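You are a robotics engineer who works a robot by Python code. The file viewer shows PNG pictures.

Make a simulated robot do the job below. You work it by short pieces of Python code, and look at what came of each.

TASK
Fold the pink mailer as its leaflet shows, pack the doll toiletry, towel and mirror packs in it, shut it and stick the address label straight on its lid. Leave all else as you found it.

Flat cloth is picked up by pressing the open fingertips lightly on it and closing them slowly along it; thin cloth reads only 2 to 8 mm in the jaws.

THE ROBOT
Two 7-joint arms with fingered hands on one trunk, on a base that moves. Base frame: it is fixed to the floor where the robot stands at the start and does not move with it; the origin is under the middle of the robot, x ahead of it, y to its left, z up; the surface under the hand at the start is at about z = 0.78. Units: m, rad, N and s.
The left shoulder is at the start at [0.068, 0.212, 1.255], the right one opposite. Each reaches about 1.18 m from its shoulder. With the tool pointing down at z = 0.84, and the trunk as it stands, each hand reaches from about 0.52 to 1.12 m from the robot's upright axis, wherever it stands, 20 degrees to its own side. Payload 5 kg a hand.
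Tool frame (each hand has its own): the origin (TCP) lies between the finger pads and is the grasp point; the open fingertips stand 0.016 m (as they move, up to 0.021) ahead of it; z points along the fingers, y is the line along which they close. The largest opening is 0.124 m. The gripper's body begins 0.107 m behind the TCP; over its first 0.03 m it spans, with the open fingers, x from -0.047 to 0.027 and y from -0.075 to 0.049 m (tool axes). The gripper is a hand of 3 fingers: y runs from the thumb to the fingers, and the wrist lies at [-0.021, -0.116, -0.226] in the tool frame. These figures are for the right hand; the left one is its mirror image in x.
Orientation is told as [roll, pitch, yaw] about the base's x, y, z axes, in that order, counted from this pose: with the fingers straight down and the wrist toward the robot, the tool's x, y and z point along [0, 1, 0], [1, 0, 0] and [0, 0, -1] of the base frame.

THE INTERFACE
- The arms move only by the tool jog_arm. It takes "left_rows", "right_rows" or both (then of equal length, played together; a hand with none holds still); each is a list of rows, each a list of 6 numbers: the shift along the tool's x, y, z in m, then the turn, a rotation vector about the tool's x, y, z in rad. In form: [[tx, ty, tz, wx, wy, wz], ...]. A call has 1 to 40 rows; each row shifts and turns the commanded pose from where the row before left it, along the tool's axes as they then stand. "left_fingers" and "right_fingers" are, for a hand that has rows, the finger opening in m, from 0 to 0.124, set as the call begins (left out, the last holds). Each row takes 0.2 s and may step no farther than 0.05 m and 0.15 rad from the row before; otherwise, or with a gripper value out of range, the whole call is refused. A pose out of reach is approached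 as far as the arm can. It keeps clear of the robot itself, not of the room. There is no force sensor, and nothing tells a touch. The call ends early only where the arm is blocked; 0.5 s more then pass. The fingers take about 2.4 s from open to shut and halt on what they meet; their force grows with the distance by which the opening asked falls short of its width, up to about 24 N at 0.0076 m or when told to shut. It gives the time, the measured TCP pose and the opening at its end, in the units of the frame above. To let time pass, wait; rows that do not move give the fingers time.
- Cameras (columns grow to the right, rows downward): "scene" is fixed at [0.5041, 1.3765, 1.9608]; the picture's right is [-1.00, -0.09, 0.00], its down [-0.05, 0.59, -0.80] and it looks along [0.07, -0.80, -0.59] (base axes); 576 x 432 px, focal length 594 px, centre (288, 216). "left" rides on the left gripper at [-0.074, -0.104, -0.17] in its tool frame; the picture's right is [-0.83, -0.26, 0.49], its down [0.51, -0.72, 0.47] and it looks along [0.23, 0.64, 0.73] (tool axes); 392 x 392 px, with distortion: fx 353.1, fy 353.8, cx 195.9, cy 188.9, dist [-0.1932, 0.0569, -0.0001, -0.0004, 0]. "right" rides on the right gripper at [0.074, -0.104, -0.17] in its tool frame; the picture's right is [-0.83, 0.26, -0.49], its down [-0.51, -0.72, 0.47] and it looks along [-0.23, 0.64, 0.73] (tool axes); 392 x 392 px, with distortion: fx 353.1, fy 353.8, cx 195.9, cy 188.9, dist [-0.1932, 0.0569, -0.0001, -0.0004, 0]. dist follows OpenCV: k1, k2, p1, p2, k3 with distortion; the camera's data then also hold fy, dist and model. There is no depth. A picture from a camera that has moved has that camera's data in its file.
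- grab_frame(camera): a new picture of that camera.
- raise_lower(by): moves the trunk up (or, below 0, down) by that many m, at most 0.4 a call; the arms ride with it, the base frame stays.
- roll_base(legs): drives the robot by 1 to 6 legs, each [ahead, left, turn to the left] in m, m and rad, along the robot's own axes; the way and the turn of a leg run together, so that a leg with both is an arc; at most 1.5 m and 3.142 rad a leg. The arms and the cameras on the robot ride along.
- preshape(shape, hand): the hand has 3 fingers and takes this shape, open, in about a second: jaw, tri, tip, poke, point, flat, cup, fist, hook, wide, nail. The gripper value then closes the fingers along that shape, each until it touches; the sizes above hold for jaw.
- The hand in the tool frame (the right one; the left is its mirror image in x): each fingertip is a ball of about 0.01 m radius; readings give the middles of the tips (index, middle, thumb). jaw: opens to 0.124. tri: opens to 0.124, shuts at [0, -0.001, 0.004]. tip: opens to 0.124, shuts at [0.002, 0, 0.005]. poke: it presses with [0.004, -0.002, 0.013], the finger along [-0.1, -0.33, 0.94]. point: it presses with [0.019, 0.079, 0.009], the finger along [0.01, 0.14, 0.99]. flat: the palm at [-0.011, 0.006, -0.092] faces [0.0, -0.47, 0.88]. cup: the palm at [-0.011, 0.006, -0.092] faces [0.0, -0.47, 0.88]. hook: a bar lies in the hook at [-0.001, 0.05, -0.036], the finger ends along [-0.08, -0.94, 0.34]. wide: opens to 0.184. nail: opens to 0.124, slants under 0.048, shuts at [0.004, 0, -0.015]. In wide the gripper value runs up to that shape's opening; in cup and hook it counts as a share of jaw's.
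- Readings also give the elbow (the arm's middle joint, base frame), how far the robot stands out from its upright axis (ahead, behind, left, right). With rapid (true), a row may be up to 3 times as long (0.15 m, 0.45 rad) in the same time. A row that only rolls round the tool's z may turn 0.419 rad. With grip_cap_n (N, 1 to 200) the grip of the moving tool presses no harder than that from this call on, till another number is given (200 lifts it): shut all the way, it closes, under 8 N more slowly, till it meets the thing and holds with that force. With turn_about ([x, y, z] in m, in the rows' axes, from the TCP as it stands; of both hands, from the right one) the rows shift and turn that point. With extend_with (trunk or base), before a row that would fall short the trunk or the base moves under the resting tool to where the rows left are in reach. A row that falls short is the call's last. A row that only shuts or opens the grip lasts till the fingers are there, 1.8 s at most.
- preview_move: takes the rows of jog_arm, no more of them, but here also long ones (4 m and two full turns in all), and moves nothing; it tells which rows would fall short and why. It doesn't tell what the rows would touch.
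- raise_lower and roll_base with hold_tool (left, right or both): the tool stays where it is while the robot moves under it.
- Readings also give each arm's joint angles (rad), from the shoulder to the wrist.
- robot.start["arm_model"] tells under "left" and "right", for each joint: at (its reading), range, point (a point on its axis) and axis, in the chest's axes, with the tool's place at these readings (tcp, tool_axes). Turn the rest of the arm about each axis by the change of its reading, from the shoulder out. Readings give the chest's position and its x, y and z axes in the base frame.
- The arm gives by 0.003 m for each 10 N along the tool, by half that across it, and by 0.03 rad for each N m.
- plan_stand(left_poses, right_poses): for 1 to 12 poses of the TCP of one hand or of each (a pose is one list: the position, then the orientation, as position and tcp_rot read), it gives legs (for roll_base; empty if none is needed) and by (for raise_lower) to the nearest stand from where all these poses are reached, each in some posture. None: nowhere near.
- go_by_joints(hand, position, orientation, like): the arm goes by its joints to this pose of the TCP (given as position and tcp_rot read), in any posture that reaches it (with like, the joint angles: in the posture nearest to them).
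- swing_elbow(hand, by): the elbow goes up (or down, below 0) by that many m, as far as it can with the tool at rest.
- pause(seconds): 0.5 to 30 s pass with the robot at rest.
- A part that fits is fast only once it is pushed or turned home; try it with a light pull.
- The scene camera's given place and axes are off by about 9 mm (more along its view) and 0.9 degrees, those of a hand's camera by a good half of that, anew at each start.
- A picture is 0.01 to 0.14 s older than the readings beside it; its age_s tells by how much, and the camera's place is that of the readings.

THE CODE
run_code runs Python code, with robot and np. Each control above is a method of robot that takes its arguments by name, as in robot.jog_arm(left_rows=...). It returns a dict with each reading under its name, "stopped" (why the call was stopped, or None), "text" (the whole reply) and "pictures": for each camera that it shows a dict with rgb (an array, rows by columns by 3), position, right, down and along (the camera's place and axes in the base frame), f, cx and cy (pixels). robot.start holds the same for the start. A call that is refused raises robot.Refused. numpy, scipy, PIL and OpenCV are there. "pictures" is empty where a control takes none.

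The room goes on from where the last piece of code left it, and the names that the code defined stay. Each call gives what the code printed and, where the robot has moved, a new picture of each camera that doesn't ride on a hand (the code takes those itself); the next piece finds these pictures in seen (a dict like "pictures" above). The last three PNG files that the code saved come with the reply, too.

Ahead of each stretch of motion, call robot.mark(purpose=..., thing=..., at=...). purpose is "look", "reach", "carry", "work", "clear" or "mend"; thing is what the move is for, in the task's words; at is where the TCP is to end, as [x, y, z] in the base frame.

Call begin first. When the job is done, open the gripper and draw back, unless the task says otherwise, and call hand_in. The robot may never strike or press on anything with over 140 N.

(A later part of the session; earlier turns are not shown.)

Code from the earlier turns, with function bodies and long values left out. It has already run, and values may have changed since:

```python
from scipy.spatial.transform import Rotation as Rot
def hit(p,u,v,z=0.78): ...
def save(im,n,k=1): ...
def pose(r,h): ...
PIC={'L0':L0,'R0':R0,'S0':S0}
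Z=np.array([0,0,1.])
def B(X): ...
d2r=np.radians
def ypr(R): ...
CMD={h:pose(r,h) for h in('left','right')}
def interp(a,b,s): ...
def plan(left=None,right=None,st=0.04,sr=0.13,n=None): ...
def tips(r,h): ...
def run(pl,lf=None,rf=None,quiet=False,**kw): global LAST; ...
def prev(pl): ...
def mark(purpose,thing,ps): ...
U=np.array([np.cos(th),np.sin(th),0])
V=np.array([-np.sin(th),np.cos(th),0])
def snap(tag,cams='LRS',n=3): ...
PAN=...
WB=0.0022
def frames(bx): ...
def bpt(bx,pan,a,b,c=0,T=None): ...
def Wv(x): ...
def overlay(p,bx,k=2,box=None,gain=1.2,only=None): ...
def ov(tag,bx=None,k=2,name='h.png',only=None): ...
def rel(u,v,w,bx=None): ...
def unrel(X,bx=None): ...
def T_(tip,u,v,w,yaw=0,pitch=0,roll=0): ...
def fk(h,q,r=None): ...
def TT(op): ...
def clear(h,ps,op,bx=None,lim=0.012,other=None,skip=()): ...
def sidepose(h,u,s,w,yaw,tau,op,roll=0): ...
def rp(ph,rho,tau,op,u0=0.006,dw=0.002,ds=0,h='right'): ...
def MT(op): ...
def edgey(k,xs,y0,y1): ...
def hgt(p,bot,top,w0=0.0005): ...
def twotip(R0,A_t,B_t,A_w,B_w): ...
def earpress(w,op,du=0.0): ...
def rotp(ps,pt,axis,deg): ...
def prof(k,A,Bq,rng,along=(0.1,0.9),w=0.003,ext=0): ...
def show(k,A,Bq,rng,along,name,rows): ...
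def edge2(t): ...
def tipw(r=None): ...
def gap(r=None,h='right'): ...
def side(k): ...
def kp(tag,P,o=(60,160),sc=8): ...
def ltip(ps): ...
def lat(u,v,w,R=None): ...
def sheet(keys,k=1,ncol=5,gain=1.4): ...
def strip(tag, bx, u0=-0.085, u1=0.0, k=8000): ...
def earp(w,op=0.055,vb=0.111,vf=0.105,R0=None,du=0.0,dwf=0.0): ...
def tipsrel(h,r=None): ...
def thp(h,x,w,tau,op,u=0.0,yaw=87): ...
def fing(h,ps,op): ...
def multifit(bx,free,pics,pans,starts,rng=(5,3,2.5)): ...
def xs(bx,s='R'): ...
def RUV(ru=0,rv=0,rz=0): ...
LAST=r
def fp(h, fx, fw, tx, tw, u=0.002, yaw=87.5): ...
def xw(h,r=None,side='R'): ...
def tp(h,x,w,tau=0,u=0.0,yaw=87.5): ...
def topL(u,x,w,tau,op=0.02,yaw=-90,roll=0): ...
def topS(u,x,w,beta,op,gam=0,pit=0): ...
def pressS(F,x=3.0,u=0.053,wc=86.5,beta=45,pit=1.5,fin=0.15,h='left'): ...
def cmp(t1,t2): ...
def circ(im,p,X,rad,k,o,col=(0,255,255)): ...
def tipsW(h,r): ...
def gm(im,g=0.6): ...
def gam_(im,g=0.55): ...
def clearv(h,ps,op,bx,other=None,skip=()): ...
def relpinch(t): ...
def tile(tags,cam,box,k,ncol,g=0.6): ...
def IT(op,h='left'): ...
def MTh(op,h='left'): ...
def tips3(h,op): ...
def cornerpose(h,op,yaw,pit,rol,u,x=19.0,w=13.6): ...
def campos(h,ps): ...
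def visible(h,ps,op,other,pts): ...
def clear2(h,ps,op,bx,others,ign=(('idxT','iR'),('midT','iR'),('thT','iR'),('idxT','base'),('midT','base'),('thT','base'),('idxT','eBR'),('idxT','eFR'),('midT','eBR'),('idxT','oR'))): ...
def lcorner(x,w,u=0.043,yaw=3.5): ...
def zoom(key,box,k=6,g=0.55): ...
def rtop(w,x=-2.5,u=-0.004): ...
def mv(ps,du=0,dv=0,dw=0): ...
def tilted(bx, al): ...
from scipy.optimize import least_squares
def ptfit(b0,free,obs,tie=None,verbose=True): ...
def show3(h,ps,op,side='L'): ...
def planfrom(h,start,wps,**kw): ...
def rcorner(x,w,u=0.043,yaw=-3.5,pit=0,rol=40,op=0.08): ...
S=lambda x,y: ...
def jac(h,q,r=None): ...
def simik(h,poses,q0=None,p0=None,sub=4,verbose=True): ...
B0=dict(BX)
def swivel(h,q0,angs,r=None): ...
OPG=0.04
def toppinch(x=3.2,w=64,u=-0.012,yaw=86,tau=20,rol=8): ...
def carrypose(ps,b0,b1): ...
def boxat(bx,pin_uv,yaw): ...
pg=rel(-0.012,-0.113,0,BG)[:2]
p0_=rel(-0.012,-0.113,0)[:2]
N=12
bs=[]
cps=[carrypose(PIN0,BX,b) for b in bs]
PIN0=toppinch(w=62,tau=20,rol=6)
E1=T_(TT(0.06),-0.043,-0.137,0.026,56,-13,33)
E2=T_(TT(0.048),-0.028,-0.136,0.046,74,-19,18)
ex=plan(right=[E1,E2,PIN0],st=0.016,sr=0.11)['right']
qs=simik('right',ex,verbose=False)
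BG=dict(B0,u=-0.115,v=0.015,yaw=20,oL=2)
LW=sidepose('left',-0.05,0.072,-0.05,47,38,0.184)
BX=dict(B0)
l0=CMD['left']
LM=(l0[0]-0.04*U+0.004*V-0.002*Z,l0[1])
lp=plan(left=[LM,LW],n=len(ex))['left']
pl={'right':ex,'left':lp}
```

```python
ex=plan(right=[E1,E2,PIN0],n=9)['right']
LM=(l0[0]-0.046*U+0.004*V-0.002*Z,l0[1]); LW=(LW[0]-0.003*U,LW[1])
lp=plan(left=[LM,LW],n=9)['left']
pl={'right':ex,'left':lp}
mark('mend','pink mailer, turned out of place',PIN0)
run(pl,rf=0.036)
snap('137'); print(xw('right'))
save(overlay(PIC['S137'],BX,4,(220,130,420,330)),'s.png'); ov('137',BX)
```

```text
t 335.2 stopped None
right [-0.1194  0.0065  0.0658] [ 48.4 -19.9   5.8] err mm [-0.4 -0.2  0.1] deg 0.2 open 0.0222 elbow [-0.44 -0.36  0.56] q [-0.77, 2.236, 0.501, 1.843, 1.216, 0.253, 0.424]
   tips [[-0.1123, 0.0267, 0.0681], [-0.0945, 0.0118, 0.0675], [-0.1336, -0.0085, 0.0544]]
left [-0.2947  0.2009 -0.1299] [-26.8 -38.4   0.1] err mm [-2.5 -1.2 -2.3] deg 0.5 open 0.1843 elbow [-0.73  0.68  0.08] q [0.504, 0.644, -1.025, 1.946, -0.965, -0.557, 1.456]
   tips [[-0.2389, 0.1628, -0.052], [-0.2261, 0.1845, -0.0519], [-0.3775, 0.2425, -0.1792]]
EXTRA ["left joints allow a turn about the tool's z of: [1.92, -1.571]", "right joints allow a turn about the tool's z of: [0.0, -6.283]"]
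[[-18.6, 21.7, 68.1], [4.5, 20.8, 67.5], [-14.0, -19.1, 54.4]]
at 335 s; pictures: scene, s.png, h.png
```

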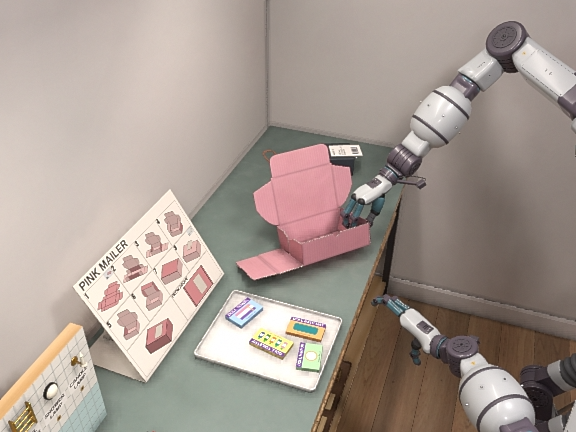

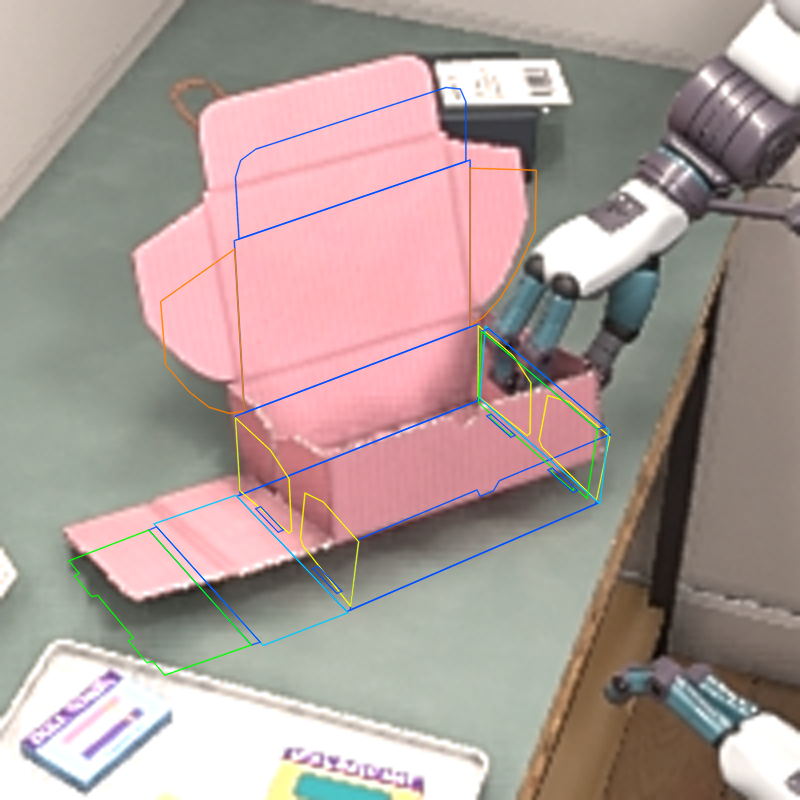

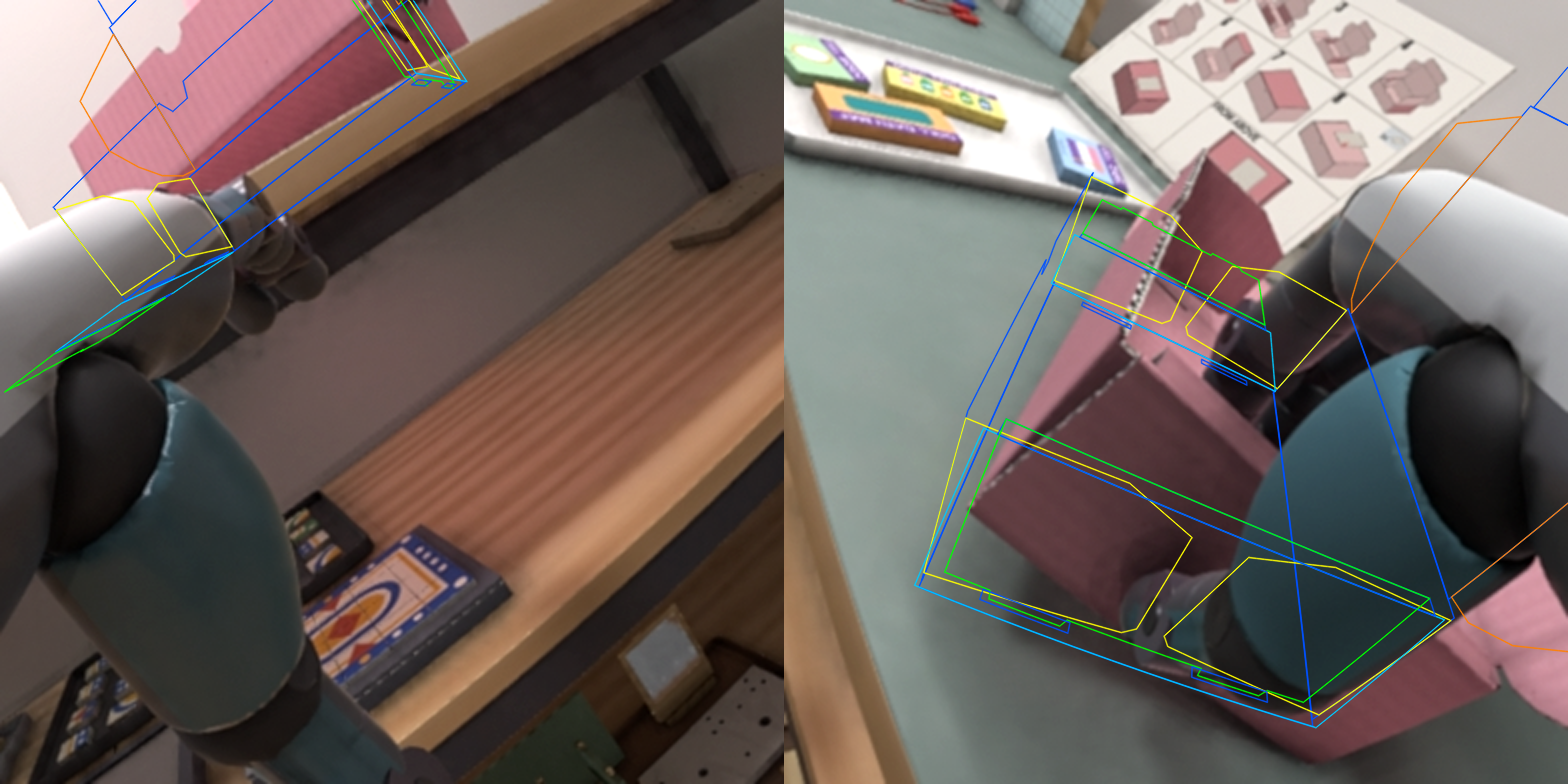

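```python
snap('138')
print(LAST['right_fingertips'])
save(zoom('S138',(225,135,395,300),6,0.9),'s.png')
save(np.hstack([zoom('L138',(0,0,392,392),2.3,0.7),zoom('R138',(0,0,392,392),2.3,0.6)]),'a.png')
```

```text
[[0.0076, 0.0193, 0.0054], [-0.0155, 0.0198, 0.0038], [0.0003, -0.0233, 0.0037]]
at 335 s; pictures: s.png, a.png
```

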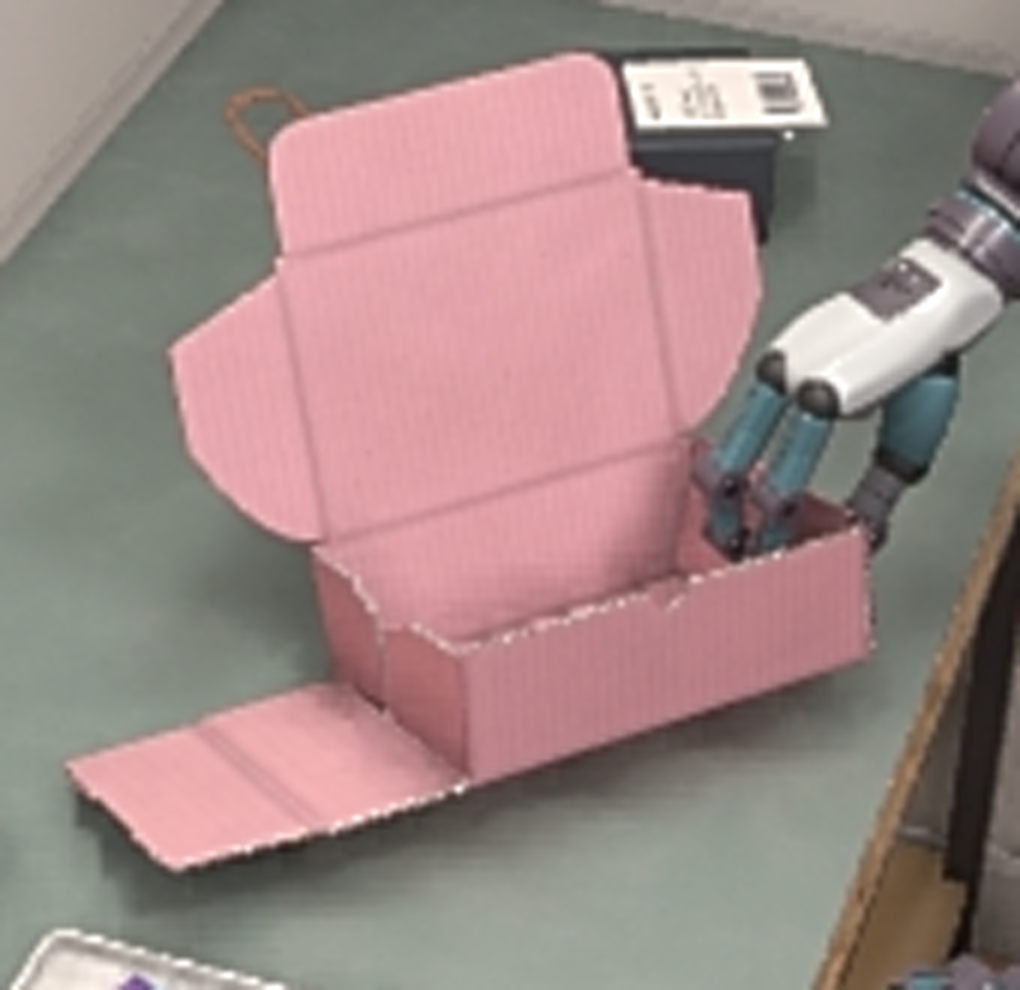

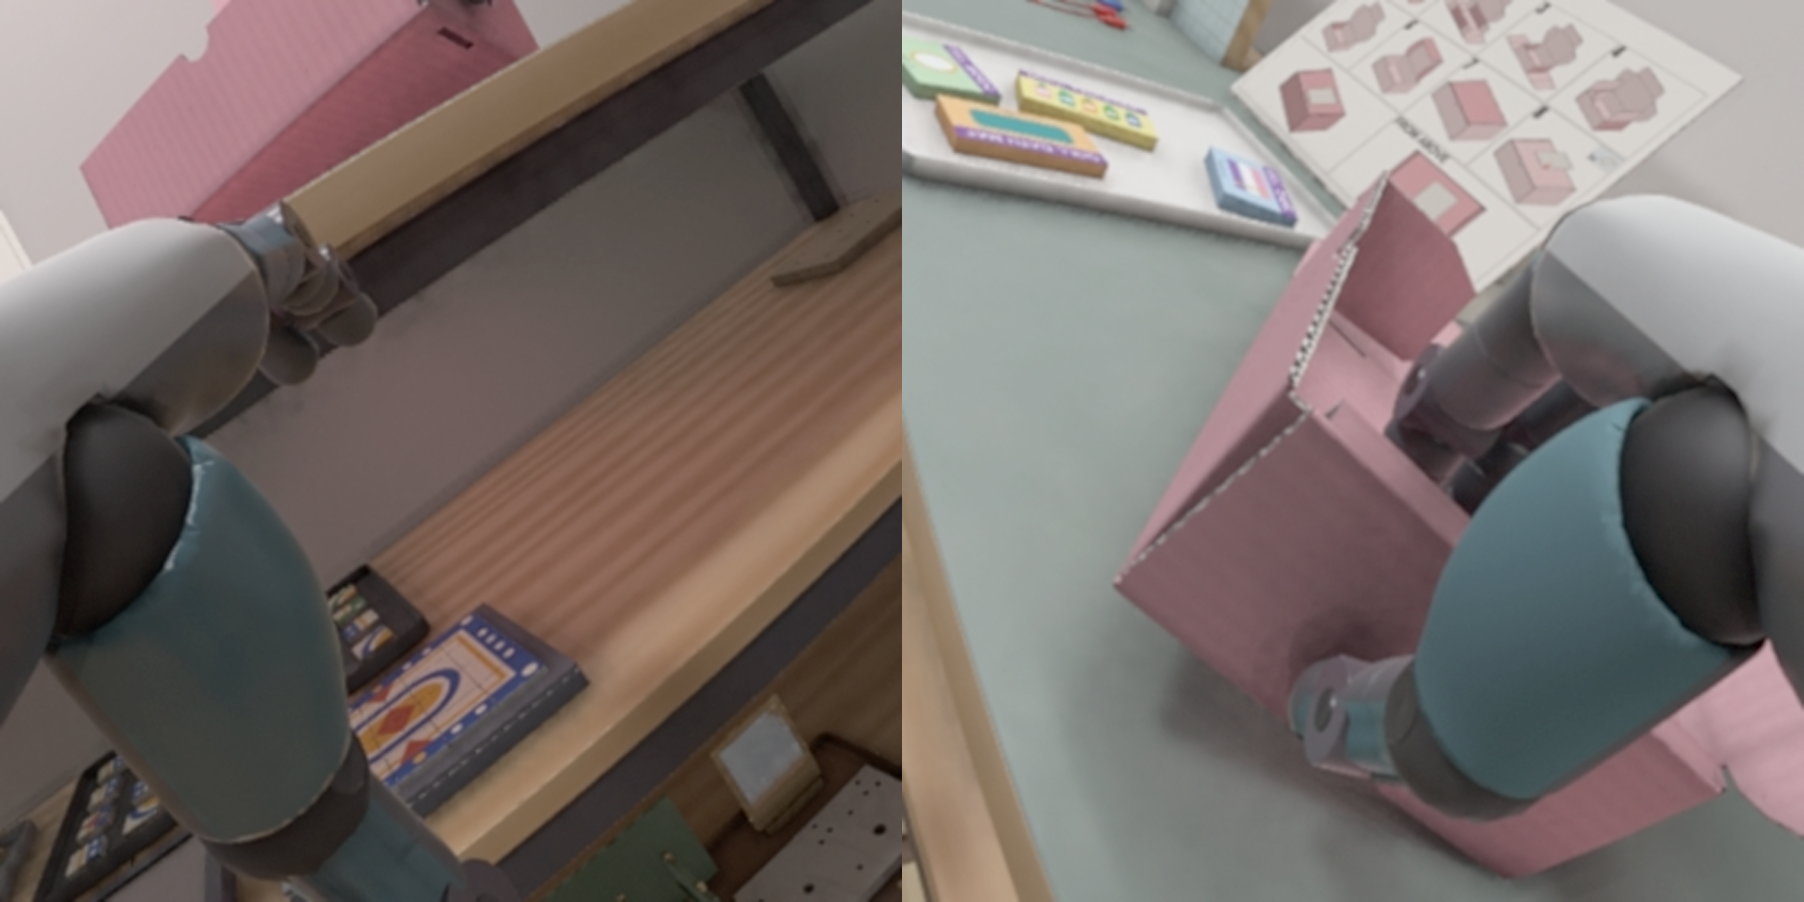

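```python
S=lambda x,y:(225+x/6,135+y/6)
obs=[('S138',1,'front',-0.1495,0.113,*S(462,652)),('S138',1,'base',-0.076,0.116,*S(470,785)),('S138',1,'front',-0.1495,-0.113,*S(862,530)),('S138',1,'base',-0.076,-0.116,*S(870,655)),('S138',1,'back',0.1485,0.113,*S(312,547)),
     ('S138',1,'iL',-0.0702,0.265,*S(178,868)),('S138',1,'iL',0.0702,0.265,*S(67,768)),('S138',1,'wR',0.2683,-0.1685,*S(748,194)),('S138',1,'wL',0.2683,0.1685,*S(169,351)),('S138',1,'lid',0.297,0.105,*S(277,262)),('S138',1,'lid',0.297,-0.105,*S(638,172)),
     ('R138',2.3,'oR',-0.0775,-0.1885,1308-902,412),('R138',2.3,'oR',-0.0775,-0.116,1117-902,585),('R138',2.3,'oR',0.0775,-0.116,1506-902,876),('R138',2.3,'front',-0.1495,0.113,1388-902,172),('R138',2.3,'back',0.1485,-0.113,1722-902,788),
     ('L138',2.3,'front',-0.1495,0.113,80,168),('L138',2.3,'base',-0.04,-0.109,455,39)]
BH=ptfit(dict(BX,pitch=20,w=0.026),['u','v','yaw','oL','front','back','roll','pitch','w'],obs)
save(overlay(PIC['S138'],BH,4,(220,130,420,330)),'s.png'); ov('138',BH)
print([bpt(BH,'base',a,b).round(4) for a in(-0.076,0.076) for b in (-0.116,0.116)])
R_,t_=frames(BH)['base']; print(((tips(LAST,'right')-t_)@R_*1000).round(1))
print(clear('right',pose(LAST,'right'),0.022,BH,lim=0.02))
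def com(bx):
    T=frames(bx); m=0; s=np.zeros(3)
    for n,(_,_,P) in PAN.items():
        P=np.array(P); x,y=P.T; cr=x*np.roll(y,-1)-np.roll(x,-1)*y; A=cr.sum()/2; c=np.array([((x+np.roll(x,-1))*cr).sum(),((y+np.roll(y,-1))*cr).sum()])/(6*A)
        s+=abs(A)*bpt(bx,n,*c,T=T); m+=abs(A)
    return s/m,m
c_,m_=com(BH); print(c_,m_,(c_-t_)@R_, unrel(c_,BH), unrel(bpt(BH,'base',0.076,0),BH))
```

```text
{'u': np.float64(-0.034), 'v': np.float64(0.0762), 'yaw': np.float64(-43.2322), 'oL': np.float64(1.208), 'front': np.float64(83.8912), 'back': np.float64(83.8597), 'roll': np.float64(0.0124), 'pitch': np.float64(16.4835), 'w': np.float64(0.0205)} [[-0.7, 0.4], [-1.4, 0.6], [-0.0, -0.3], [-0.3, -0.0], [-0.3, 0.6], [-0.8, 0.5], [-0.3, -0.4], [0.0, 0.6], [-0.0, 0.4], [-0.4, 0.9], [-0.2, 0.0], [-0.1, 0.5], [-1.1, -0.4], [2.1, 0.2], [0.4, -0.4], [-0.2, 0.1], [-0.2, -0.5], [0.2, -0.7]]
[array([-0.1665,  0.0416,  0.0442]), array([-0.0076,  0.2106,  0.0442]), array([-0.0603, -0.0583,  0.0011]), array([0.0986, 0.1108, 0.0011])]
[[ -35.1  -89.7   37. ]
 [ -12.8  -88.4   43. ]
 [ -23.  -129.9   26.4]]
thT-oR:1 thT-eFR:5 thT-iR:8 idx-bR:14 thT-base:19 midT-eBR:20
[0.0064 0.0508 0.0789] 0.18914870000000003 [0.0289 0.0092 0.0672] [0.0468 0.0091 0.0789] [0.0729 0.     0.0011]
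at 335 s; pictures: s.png, h.png
```

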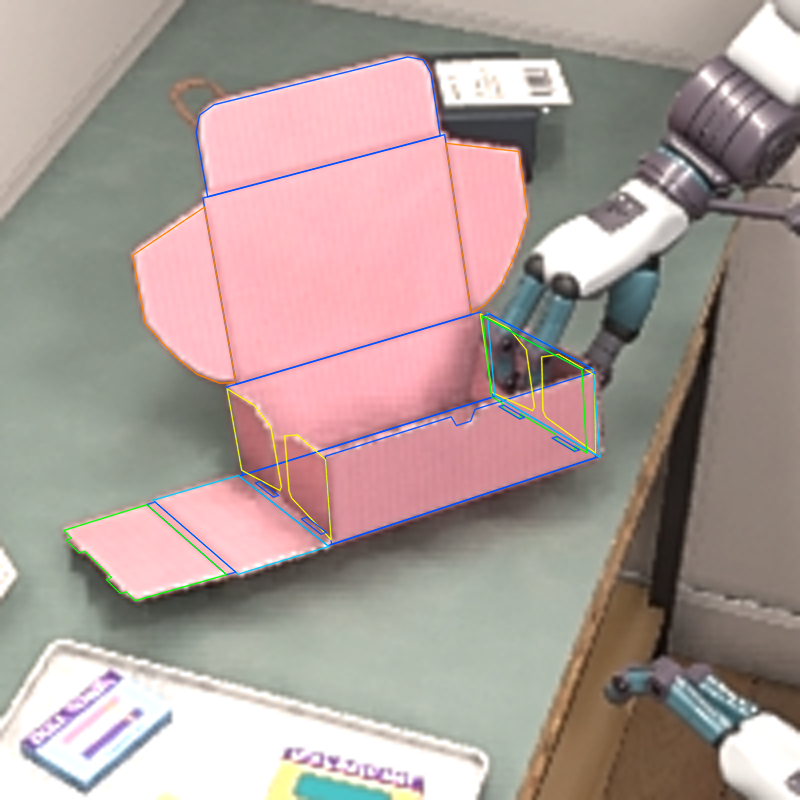

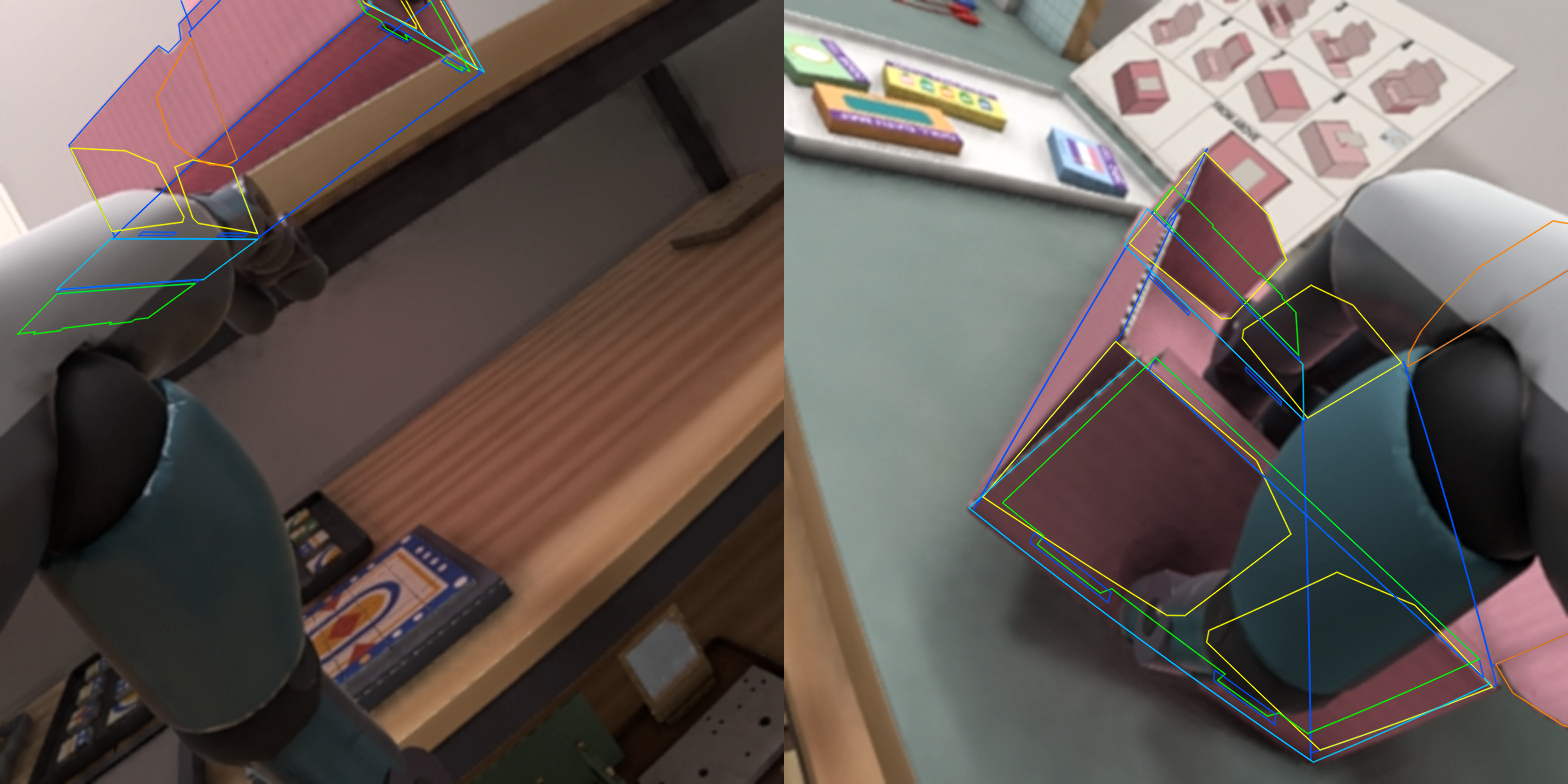

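```python
mark('mend','pink mailer, tipped and turned',CMD['right'])
r0=CMD['right']; ps=(r0[0]-0.003*r0[1][:,1],r0[1])
run({'right':[interp(r0,ps,0.4),interp(r0,ps,0.8),ps,ps]},rf=0,grip_cap_n=6)
snap('139'); print(LAST['right_fingertips'],gap())
save(overlay(PIC['S139'],BH,4,(220,130,420,330)),'s.png'); ov('139',BH)
print(((tips(LAST,'right')-t_)@R_*1000).round(1))
```

```text
t 336.1 stopped None
right [-0.122  0.006  0.064] [ 48.4 -19.9   5.8] err mm [-1.2  1.5 -0.7] deg 0.2 open 0.0213 elbow [-0.44 -0.36  0.55] q [-0.771, 2.231, 0.501, 1.848, 1.216, 0.251, 0.419]
   tips [[-0.1158, 0.0254, 0.0664], [-0.0972, 0.0105, 0.0645], [-0.134, -0.008, 0.0537]]
EXTRA ["right joints allow a turn about the tool's z of: [0.0, -6.283]"]
[[0.0078, 0.0183, 0.0049], [-0.0162, 0.0188, 0.0047], [-0.0007, -0.0209, 0.0033]] 0.0182
[[ -36.3  -93.    34.9]
 [ -12.9  -91.1   39.8]
 [ -23.4 -129.9   25.5]]
at 336 s; pictures: scene, s.png, h.png
```

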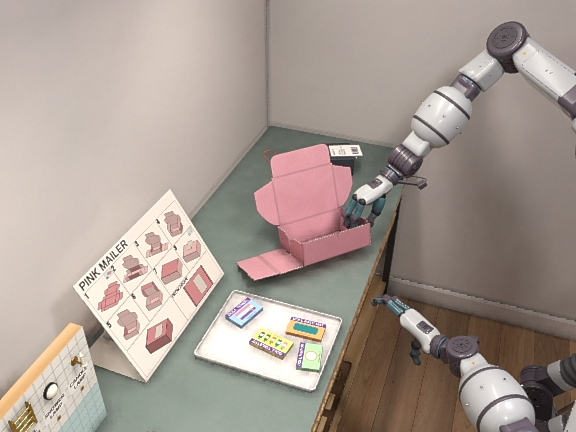

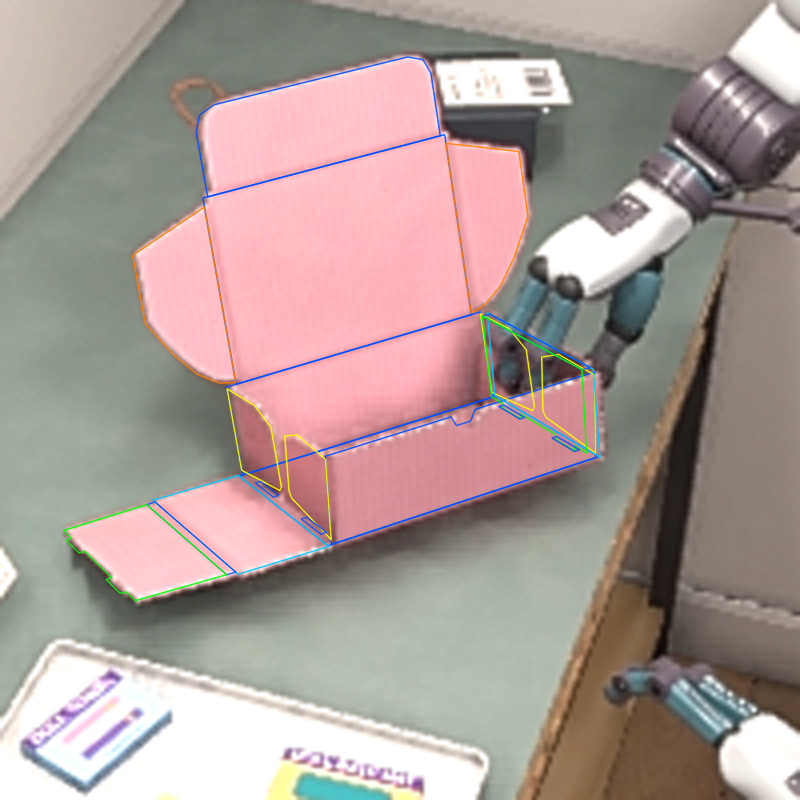

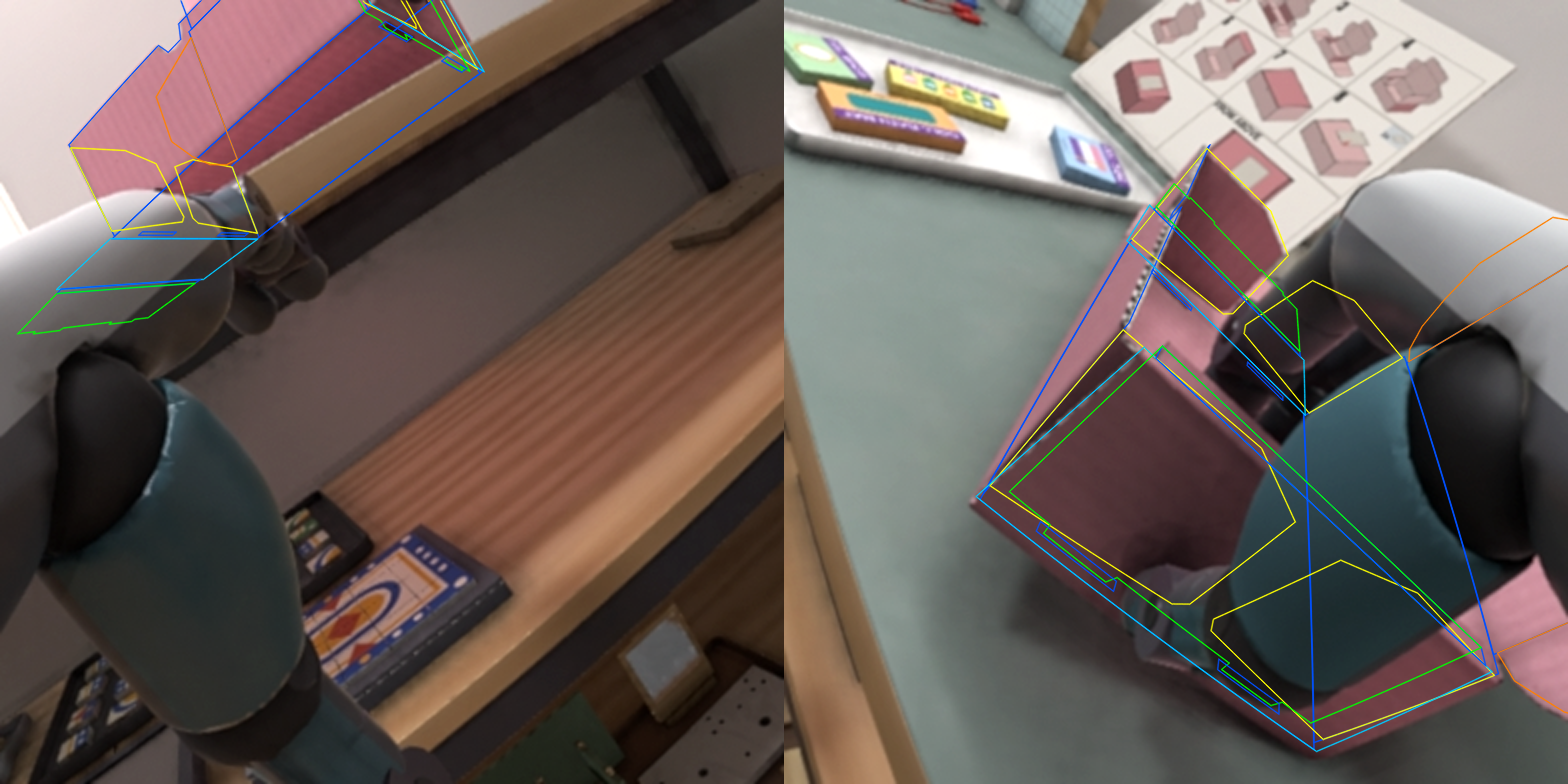

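```python
snap('140',n=6)
save(np.hstack([zoom('L140',(170,0,240,45),12,0.5),zoom('L138',(170,0,240,45),12,0.5)]),'a.png')
save(np.hstack([zoom('S'+t,(325,195,385,260),9,0.8) for t in('136','138','140')]),'b.png')
save(np.hstack([zoom('R'+t,(150,140,270,260),6,0.5) for t in('138','140')]),'c.png')
print(LAST['right_fingertips'])
```

```text
[[0.0078, 0.0183, 0.0049], [-0.0162, 0.0188, 0.0047], [-0.0007, -0.0209, 0.0033]]
at 336 s; pictures: a.png, b.png, c.png
```

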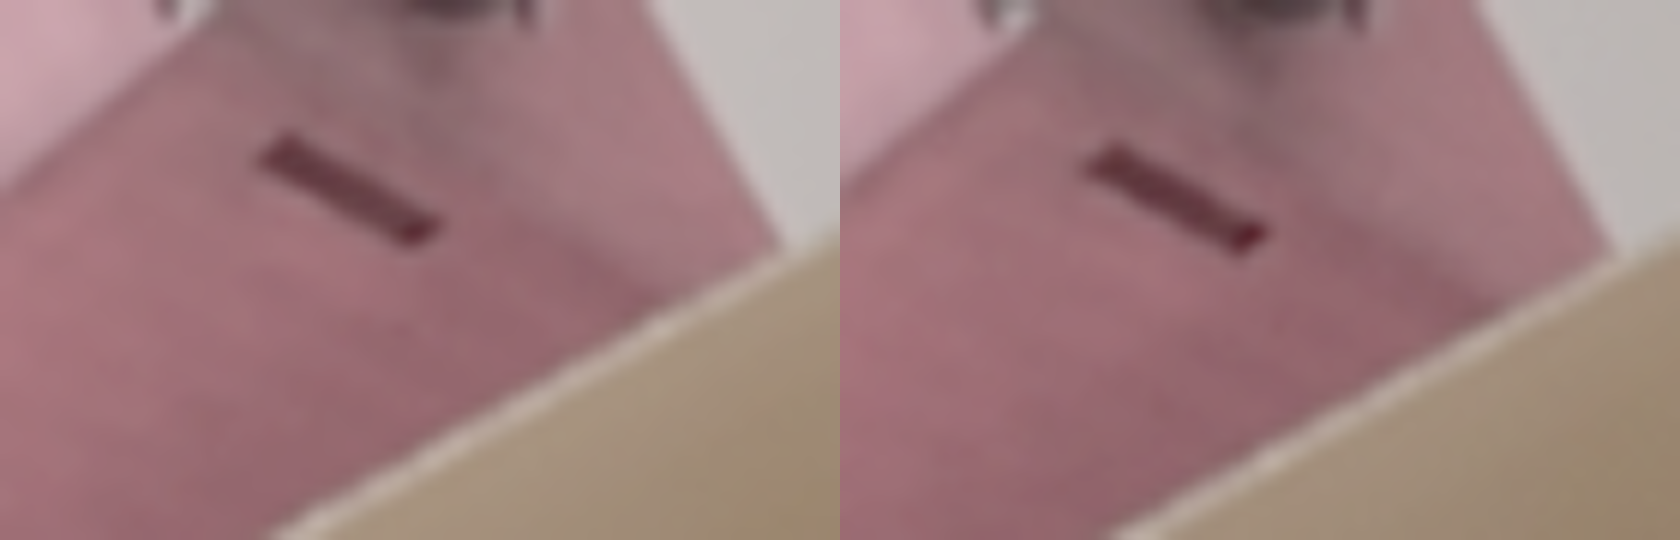

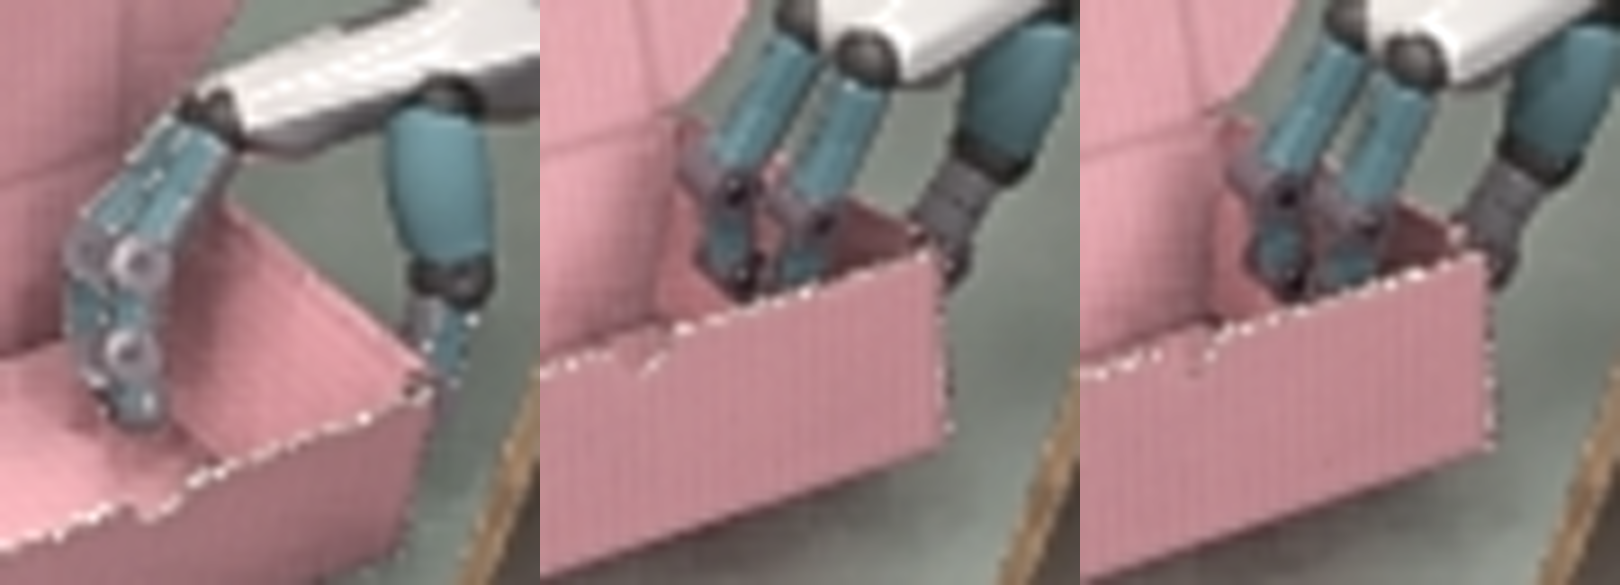

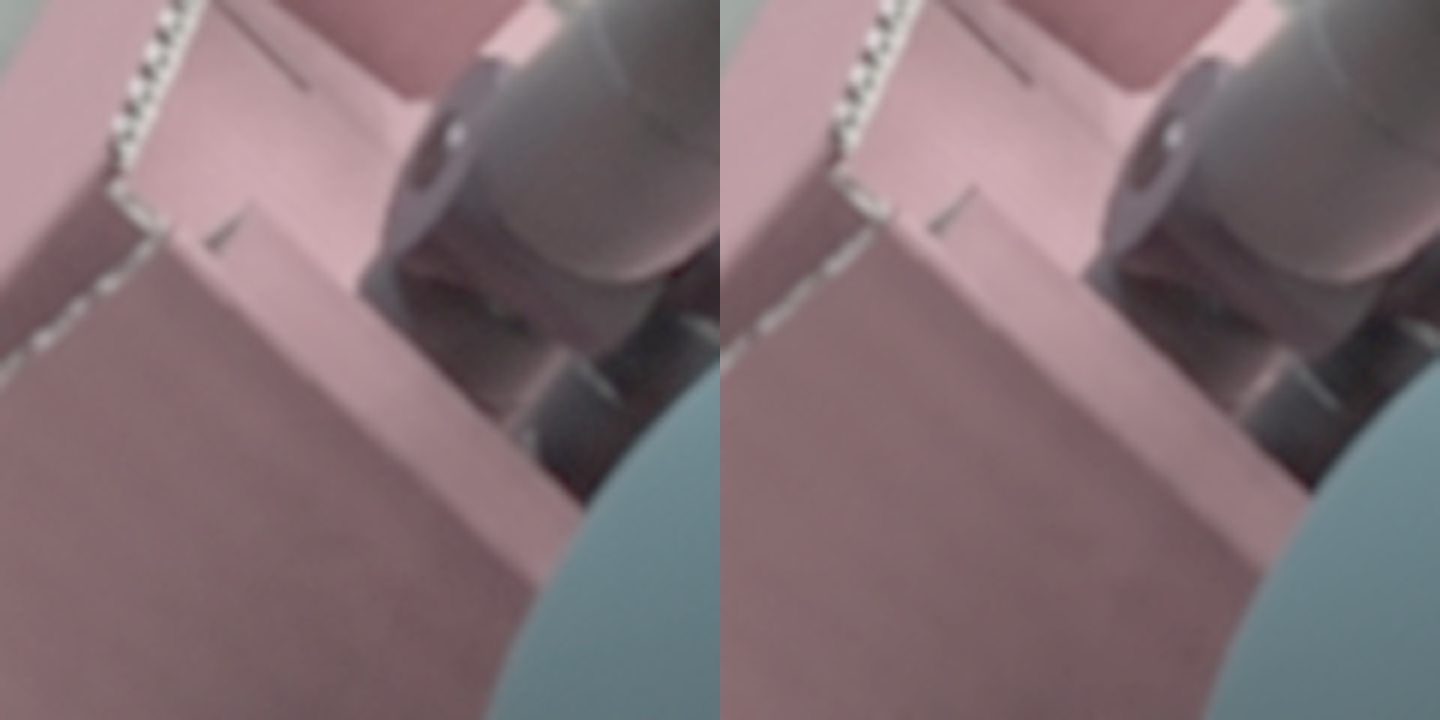

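```python
def pitched(bx,pit):
    # same back edge, other pitch
    e=bpt(bx,'base',0.076,0); b=dict(bx,pitch=pit,roll=0); e2=bpt(b,'base',0.076,0)
    return dict(b,u=b['u']+e[0]-e2[0],v=b['v']+e[1]-e2[1],w=b['w']+WB-e2[2])
r0=CMD['right']; pc=r0[0]+r0[1]@np.array([0,0,0.004]); loc=(B(pc)-t_)@R_; print(loc)
BFL=pitched(BH,0); print({k:round(BFL[k],4) for k in('u','v','w','yaw')})
rows=[r0,r0]
for s in(0.15,0.38,0.62,0.83,0.96,1):
    R2,t2=frames(pitched(BH,BH['pitch']*(1-s)))['base']; rows.append((r0[0]+Wv(t2+R2@loc)-pc-0.0012*s*Z,r0[1]))
print(B(rows[-1][0])); _=simik('right',rows[2:])
mark('mend','pink mailer, tipped and turned',rows[-1])
run({'right':rows},rf=0,grip_cap_n=8)
snap('141'); print(LAST['right_fingertips'],gap())
BX=dict(BFL,w=0); print(xw('right'))
save(overlay(PIC['S141'],BX,4,(220,130,420,330)),'s.png'); ov('141',BX)
```

```text
[-0.025  -0.1103  0.0326]
{'u': np.float64(-0.0363), 'v': np.float64(0.0783), 'w': np.float64(0.0), 'yaw': np.float64(-43.2322)}
[-0.1306  0.0138  0.0373]
0 [ 48. -20.   6.] [-0.78  2.23  0.51  1.85  1.22  0.25  0.41] dq 0.01 elbow [-0.44 -0.36  0.55] wrist [-0.21 -0.16  0.23]
1 [ 48. -20.   6.] [-0.81  2.22  0.53  1.85  1.24  0.24  0.38] dq 0.03 elbow [-0.44 -0.37  0.54] wrist [-0.21 -0.16  0.22]
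2 [ 48. -20.   6.] [-0.84  2.21  0.56  1.85  1.25  0.23  0.35] dq 0.03 elbow [-0.44 -0.37  0.53] wrist [-0.22 -0.15  0.22]
3 [ 48. -20.   6.] [-0.86  2.21  0.58  1.85  1.26  0.22  0.33] dq 0.02 elbow [-0.44 -0.37  0.53] wrist [-0.22 -0.15  0.21]
4 [ 48. -20.   6.] [-0.87  2.2   0.59  1.85  1.27  0.22  0.31] dq 0.01 elbow [-0.44 -0.37  0.52] wrist [-0.22 -0.15  0.21]
5 [ 48. -20.   6.] [-0.88  2.2   0.59  1.84  1.27  0.22  0.31] dq 0.0 elbow [-0.44 -0.37  0.52] wrist [-0.22 -0.15  0.21]
t 338.1 stopped None
right [-0.1321  0.0147  0.0374] [ 48.4 -19.9   5.8] err mm [-1.5  0.9  0.1] deg 0.2 open 0.0177 elbow [-0.45 -0.37  0.52] q [-0.878, 2.199, 0.595, 1.847, 1.272, 0.215, 0.304]
   tips [[-0.1275, 0.0329, 0.0398], [-0.11, 0.0182, 0.0379], [-0.1432, 0.002, 0.0285]]
EXTRA ["right joints allow a turn about the tool's z of: [0.0, -5.061]"]
[[0.0083, 0.0165, 0.0043], [-0.0146, 0.0164, 0.004], [-0.0003, -0.0189, 0.0026]] 0.0144
[[-35.4, 20.4, 39.8], [-12.6, 21.7, 37.9], [-25.7, -12.9, 28.5]]
at 338 s; pictures: scene, s.png, h.png
```

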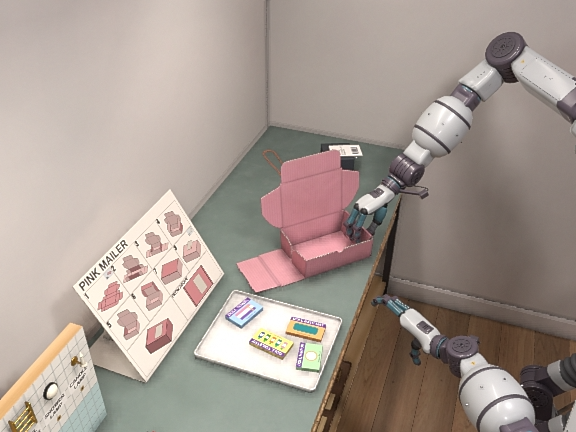

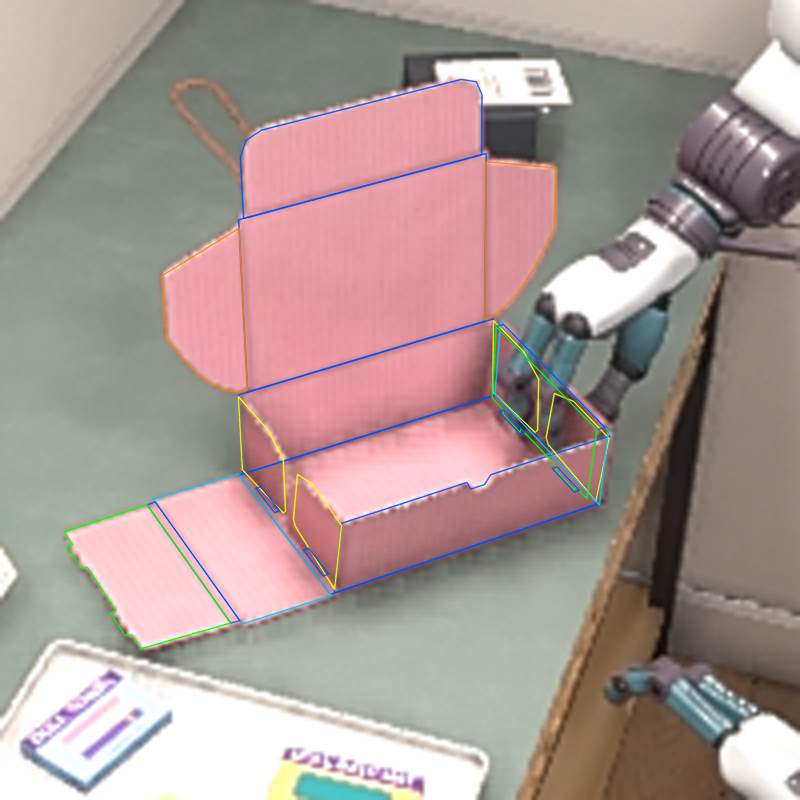

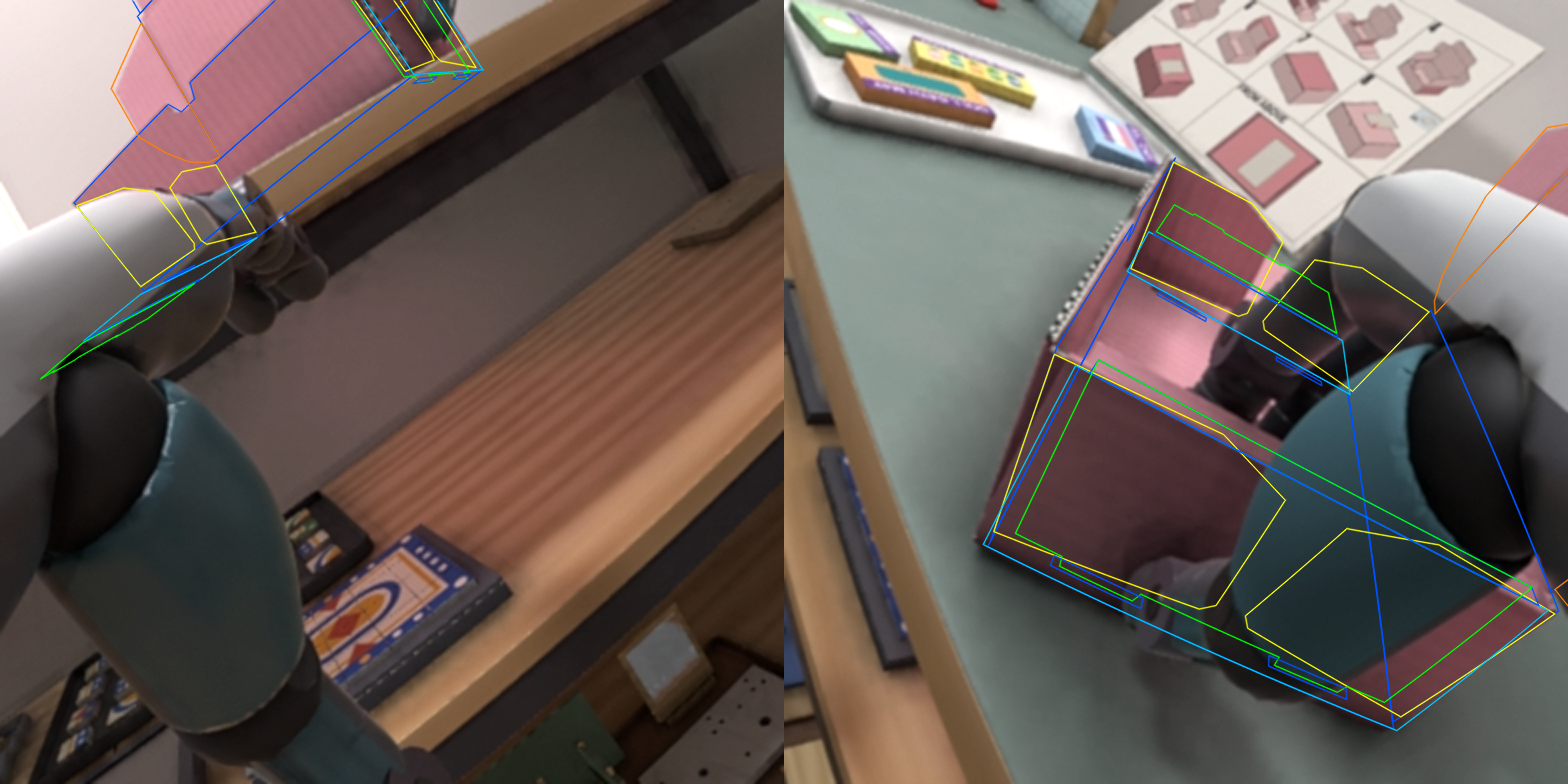

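```python
BX.update(pitch=0,roll=0,w=0,oL=1.5,front=84,back=84)
def boxat(bx,pin_uv,yaw,pu=-0.025):
    b=dict(bx,yaw=yaw,u=0,v=0); o=rel(pu,-0.113,0,b); return dict(b,u=pin_uv[0]-o[0],v=pin_uv[1]-o[1])
BG=dict(BX,u=-0.115,v=0.015,yaw=21); pg=rel(-0.025,-0.113,0,BG)[:2]; p0_=rel(-0.025,-0.113,0)[:2]; print(p0_,pg,bpt(BX,'iL',-0.07,0.268).round(3))
r0=CMD['right']; N=15; bs=[]; cps=[]
for k in range(1,N+1):
    s=k/N; s2=max(0,(s-0.07)/0.93); sy=s2*s2*(3-2*s2)*0.7+0.3*s2; sp=min(1,s*1.7); sp=0.5*sp+0.5*sp*sp*(3-2*sp)
    b=boxat(BX,(p0_[0]+(pg[0]-p0_[0])*s,p0_[1]+(pg[1]-p0_[1])*sp),BX['yaw']+(BG['yaw']-BX['yaw'])*sy); bs.append(b)
    ps=carrypose(r0,BX,b); pc=ps[0]+ps[1]@np.array([0,0,0.004]); ax=Wv(rel(1,0,0,b))-Wv(rel(0,0,0,b))
    ps=rotp(ps,pc,ax,-12*max(0,(s-0.4)/0.6)); cps.append(ps)
for b,ps in zip(bs,cps): print(round(b['yaw']),ypr(ps[1]).round(0),bpt(b,'iL',-0.07,0.268).round(3),bpt(b,'iL',0.07,0.268).round(3),clear('left',pose(LAST,'left'),0.184,b,lim=0.02),'|',clear('right',ps,0.015,b,lim=0.012,skip=('oR','iR','eFR','eBR')))
q2=simik('right',cps,verbose=False); print(np.array(q2).round(2)[[0,3,6,9,12,14]])
prev({'right':cps})
print([B(hit(PIC['S141'],x,y,0.795)).round(3) for x,y in((234,291),(342,319))])
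```

```text
[-0.1319  0.0131] [-0.0978 -0.0995] [0.096 0.321 0.006]
-43 [ 48. -20.   6.] [0.099 0.313 0.006] [0.201 0.217 0.006] midT-table:18 | idx-bR:10
-41 [ 50. -20.   6.] [0.09  0.309 0.006] [0.196 0.216 0.006] midT-table:18 | idx-bR:10
-38 [ 53. -20.   6.] [0.075 0.306 0.006] [0.185 0.22  0.006] midT-table:18 | idx-bR:10
-34 [ 58. -20.   6.] [0.053 0.304 0.006] [0.169 0.226 0.006] midT-table:18 | idx-bR:10
-29 [ 63. -20.   6.] [0.025 0.302 0.006] [0.147 0.235 0.006] midT-table:18 | idx-bR:10
-23 [ 68. -20.   6.] [-0.008  0.3    0.006] [0.12  0.244 0.006] midT-table:18 | idx-bR:10
-17 [ 74. -19.   6.] [-0.045  0.295  0.006] [0.089 0.253 0.006] midT-table:18 | idx-bR:11
-11 [ 80. -17.   6.] [-0.083  0.29   0.006] [0.054 0.262 0.006] midT-table:18 | idx-bR:12
-5 [ 86. -16.   6.] [-0.123  0.284  0.006] [0.017 0.272 0.006] midT-table:18 | 
1 [ 92. -15.   6.] [-0.16   0.281  0.006] [-0.02   0.283  0.006] midT-table:18 | 
7 [ 98. -13.   6.] [-0.195  0.274  0.006] [-0.056  0.29   0.006] midT-table:18 | 
12 [103. -12.   6.] [-0.225  0.265  0.006] [-0.088  0.293  0.006] midT-table:18 | 
16 [107. -11.   6.] [-0.249  0.255  0.006] [-0.114  0.293  0.006] midT-table:18 | 
19 [110.  -9.   6.] [-0.266  0.246  0.006] [-0.134  0.292  0.006] midT-table:18 | 
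21 [112.  -8.   6.] [-0.276  0.24   0.006] [-0.146  0.29   0.006] midT-table:18 mid-iL:20 | 
[[-0.85  2.21  0.55  1.83  1.24  0.25  0.35]
 [-0.74  2.36  0.28  1.7   0.98  0.56  0.64]
 [-0.77  2.47  0.19  1.47  0.69  0.89  0.8 ]
 [-0.85  2.52  0.27  1.27  0.36  1.11  0.9 ]
 [-0.91  2.54  0.42  1.16  0.06  1.23  0.95]
 [-0.93  2.54  0.48  1.14 -0.07  1.26  0.97]]
every row is in reach
right fingertips at the last pose, as now bent (base frame): [[0.396, -0.194, 0.817], [0.42, -0.19, 0.814], [0.41, -0.228, 0.812]]
[array([0.148, 0.345, 0.015]), array([-0.167,  0.342,  0.015])]
at 338 s; pictures: scene
```

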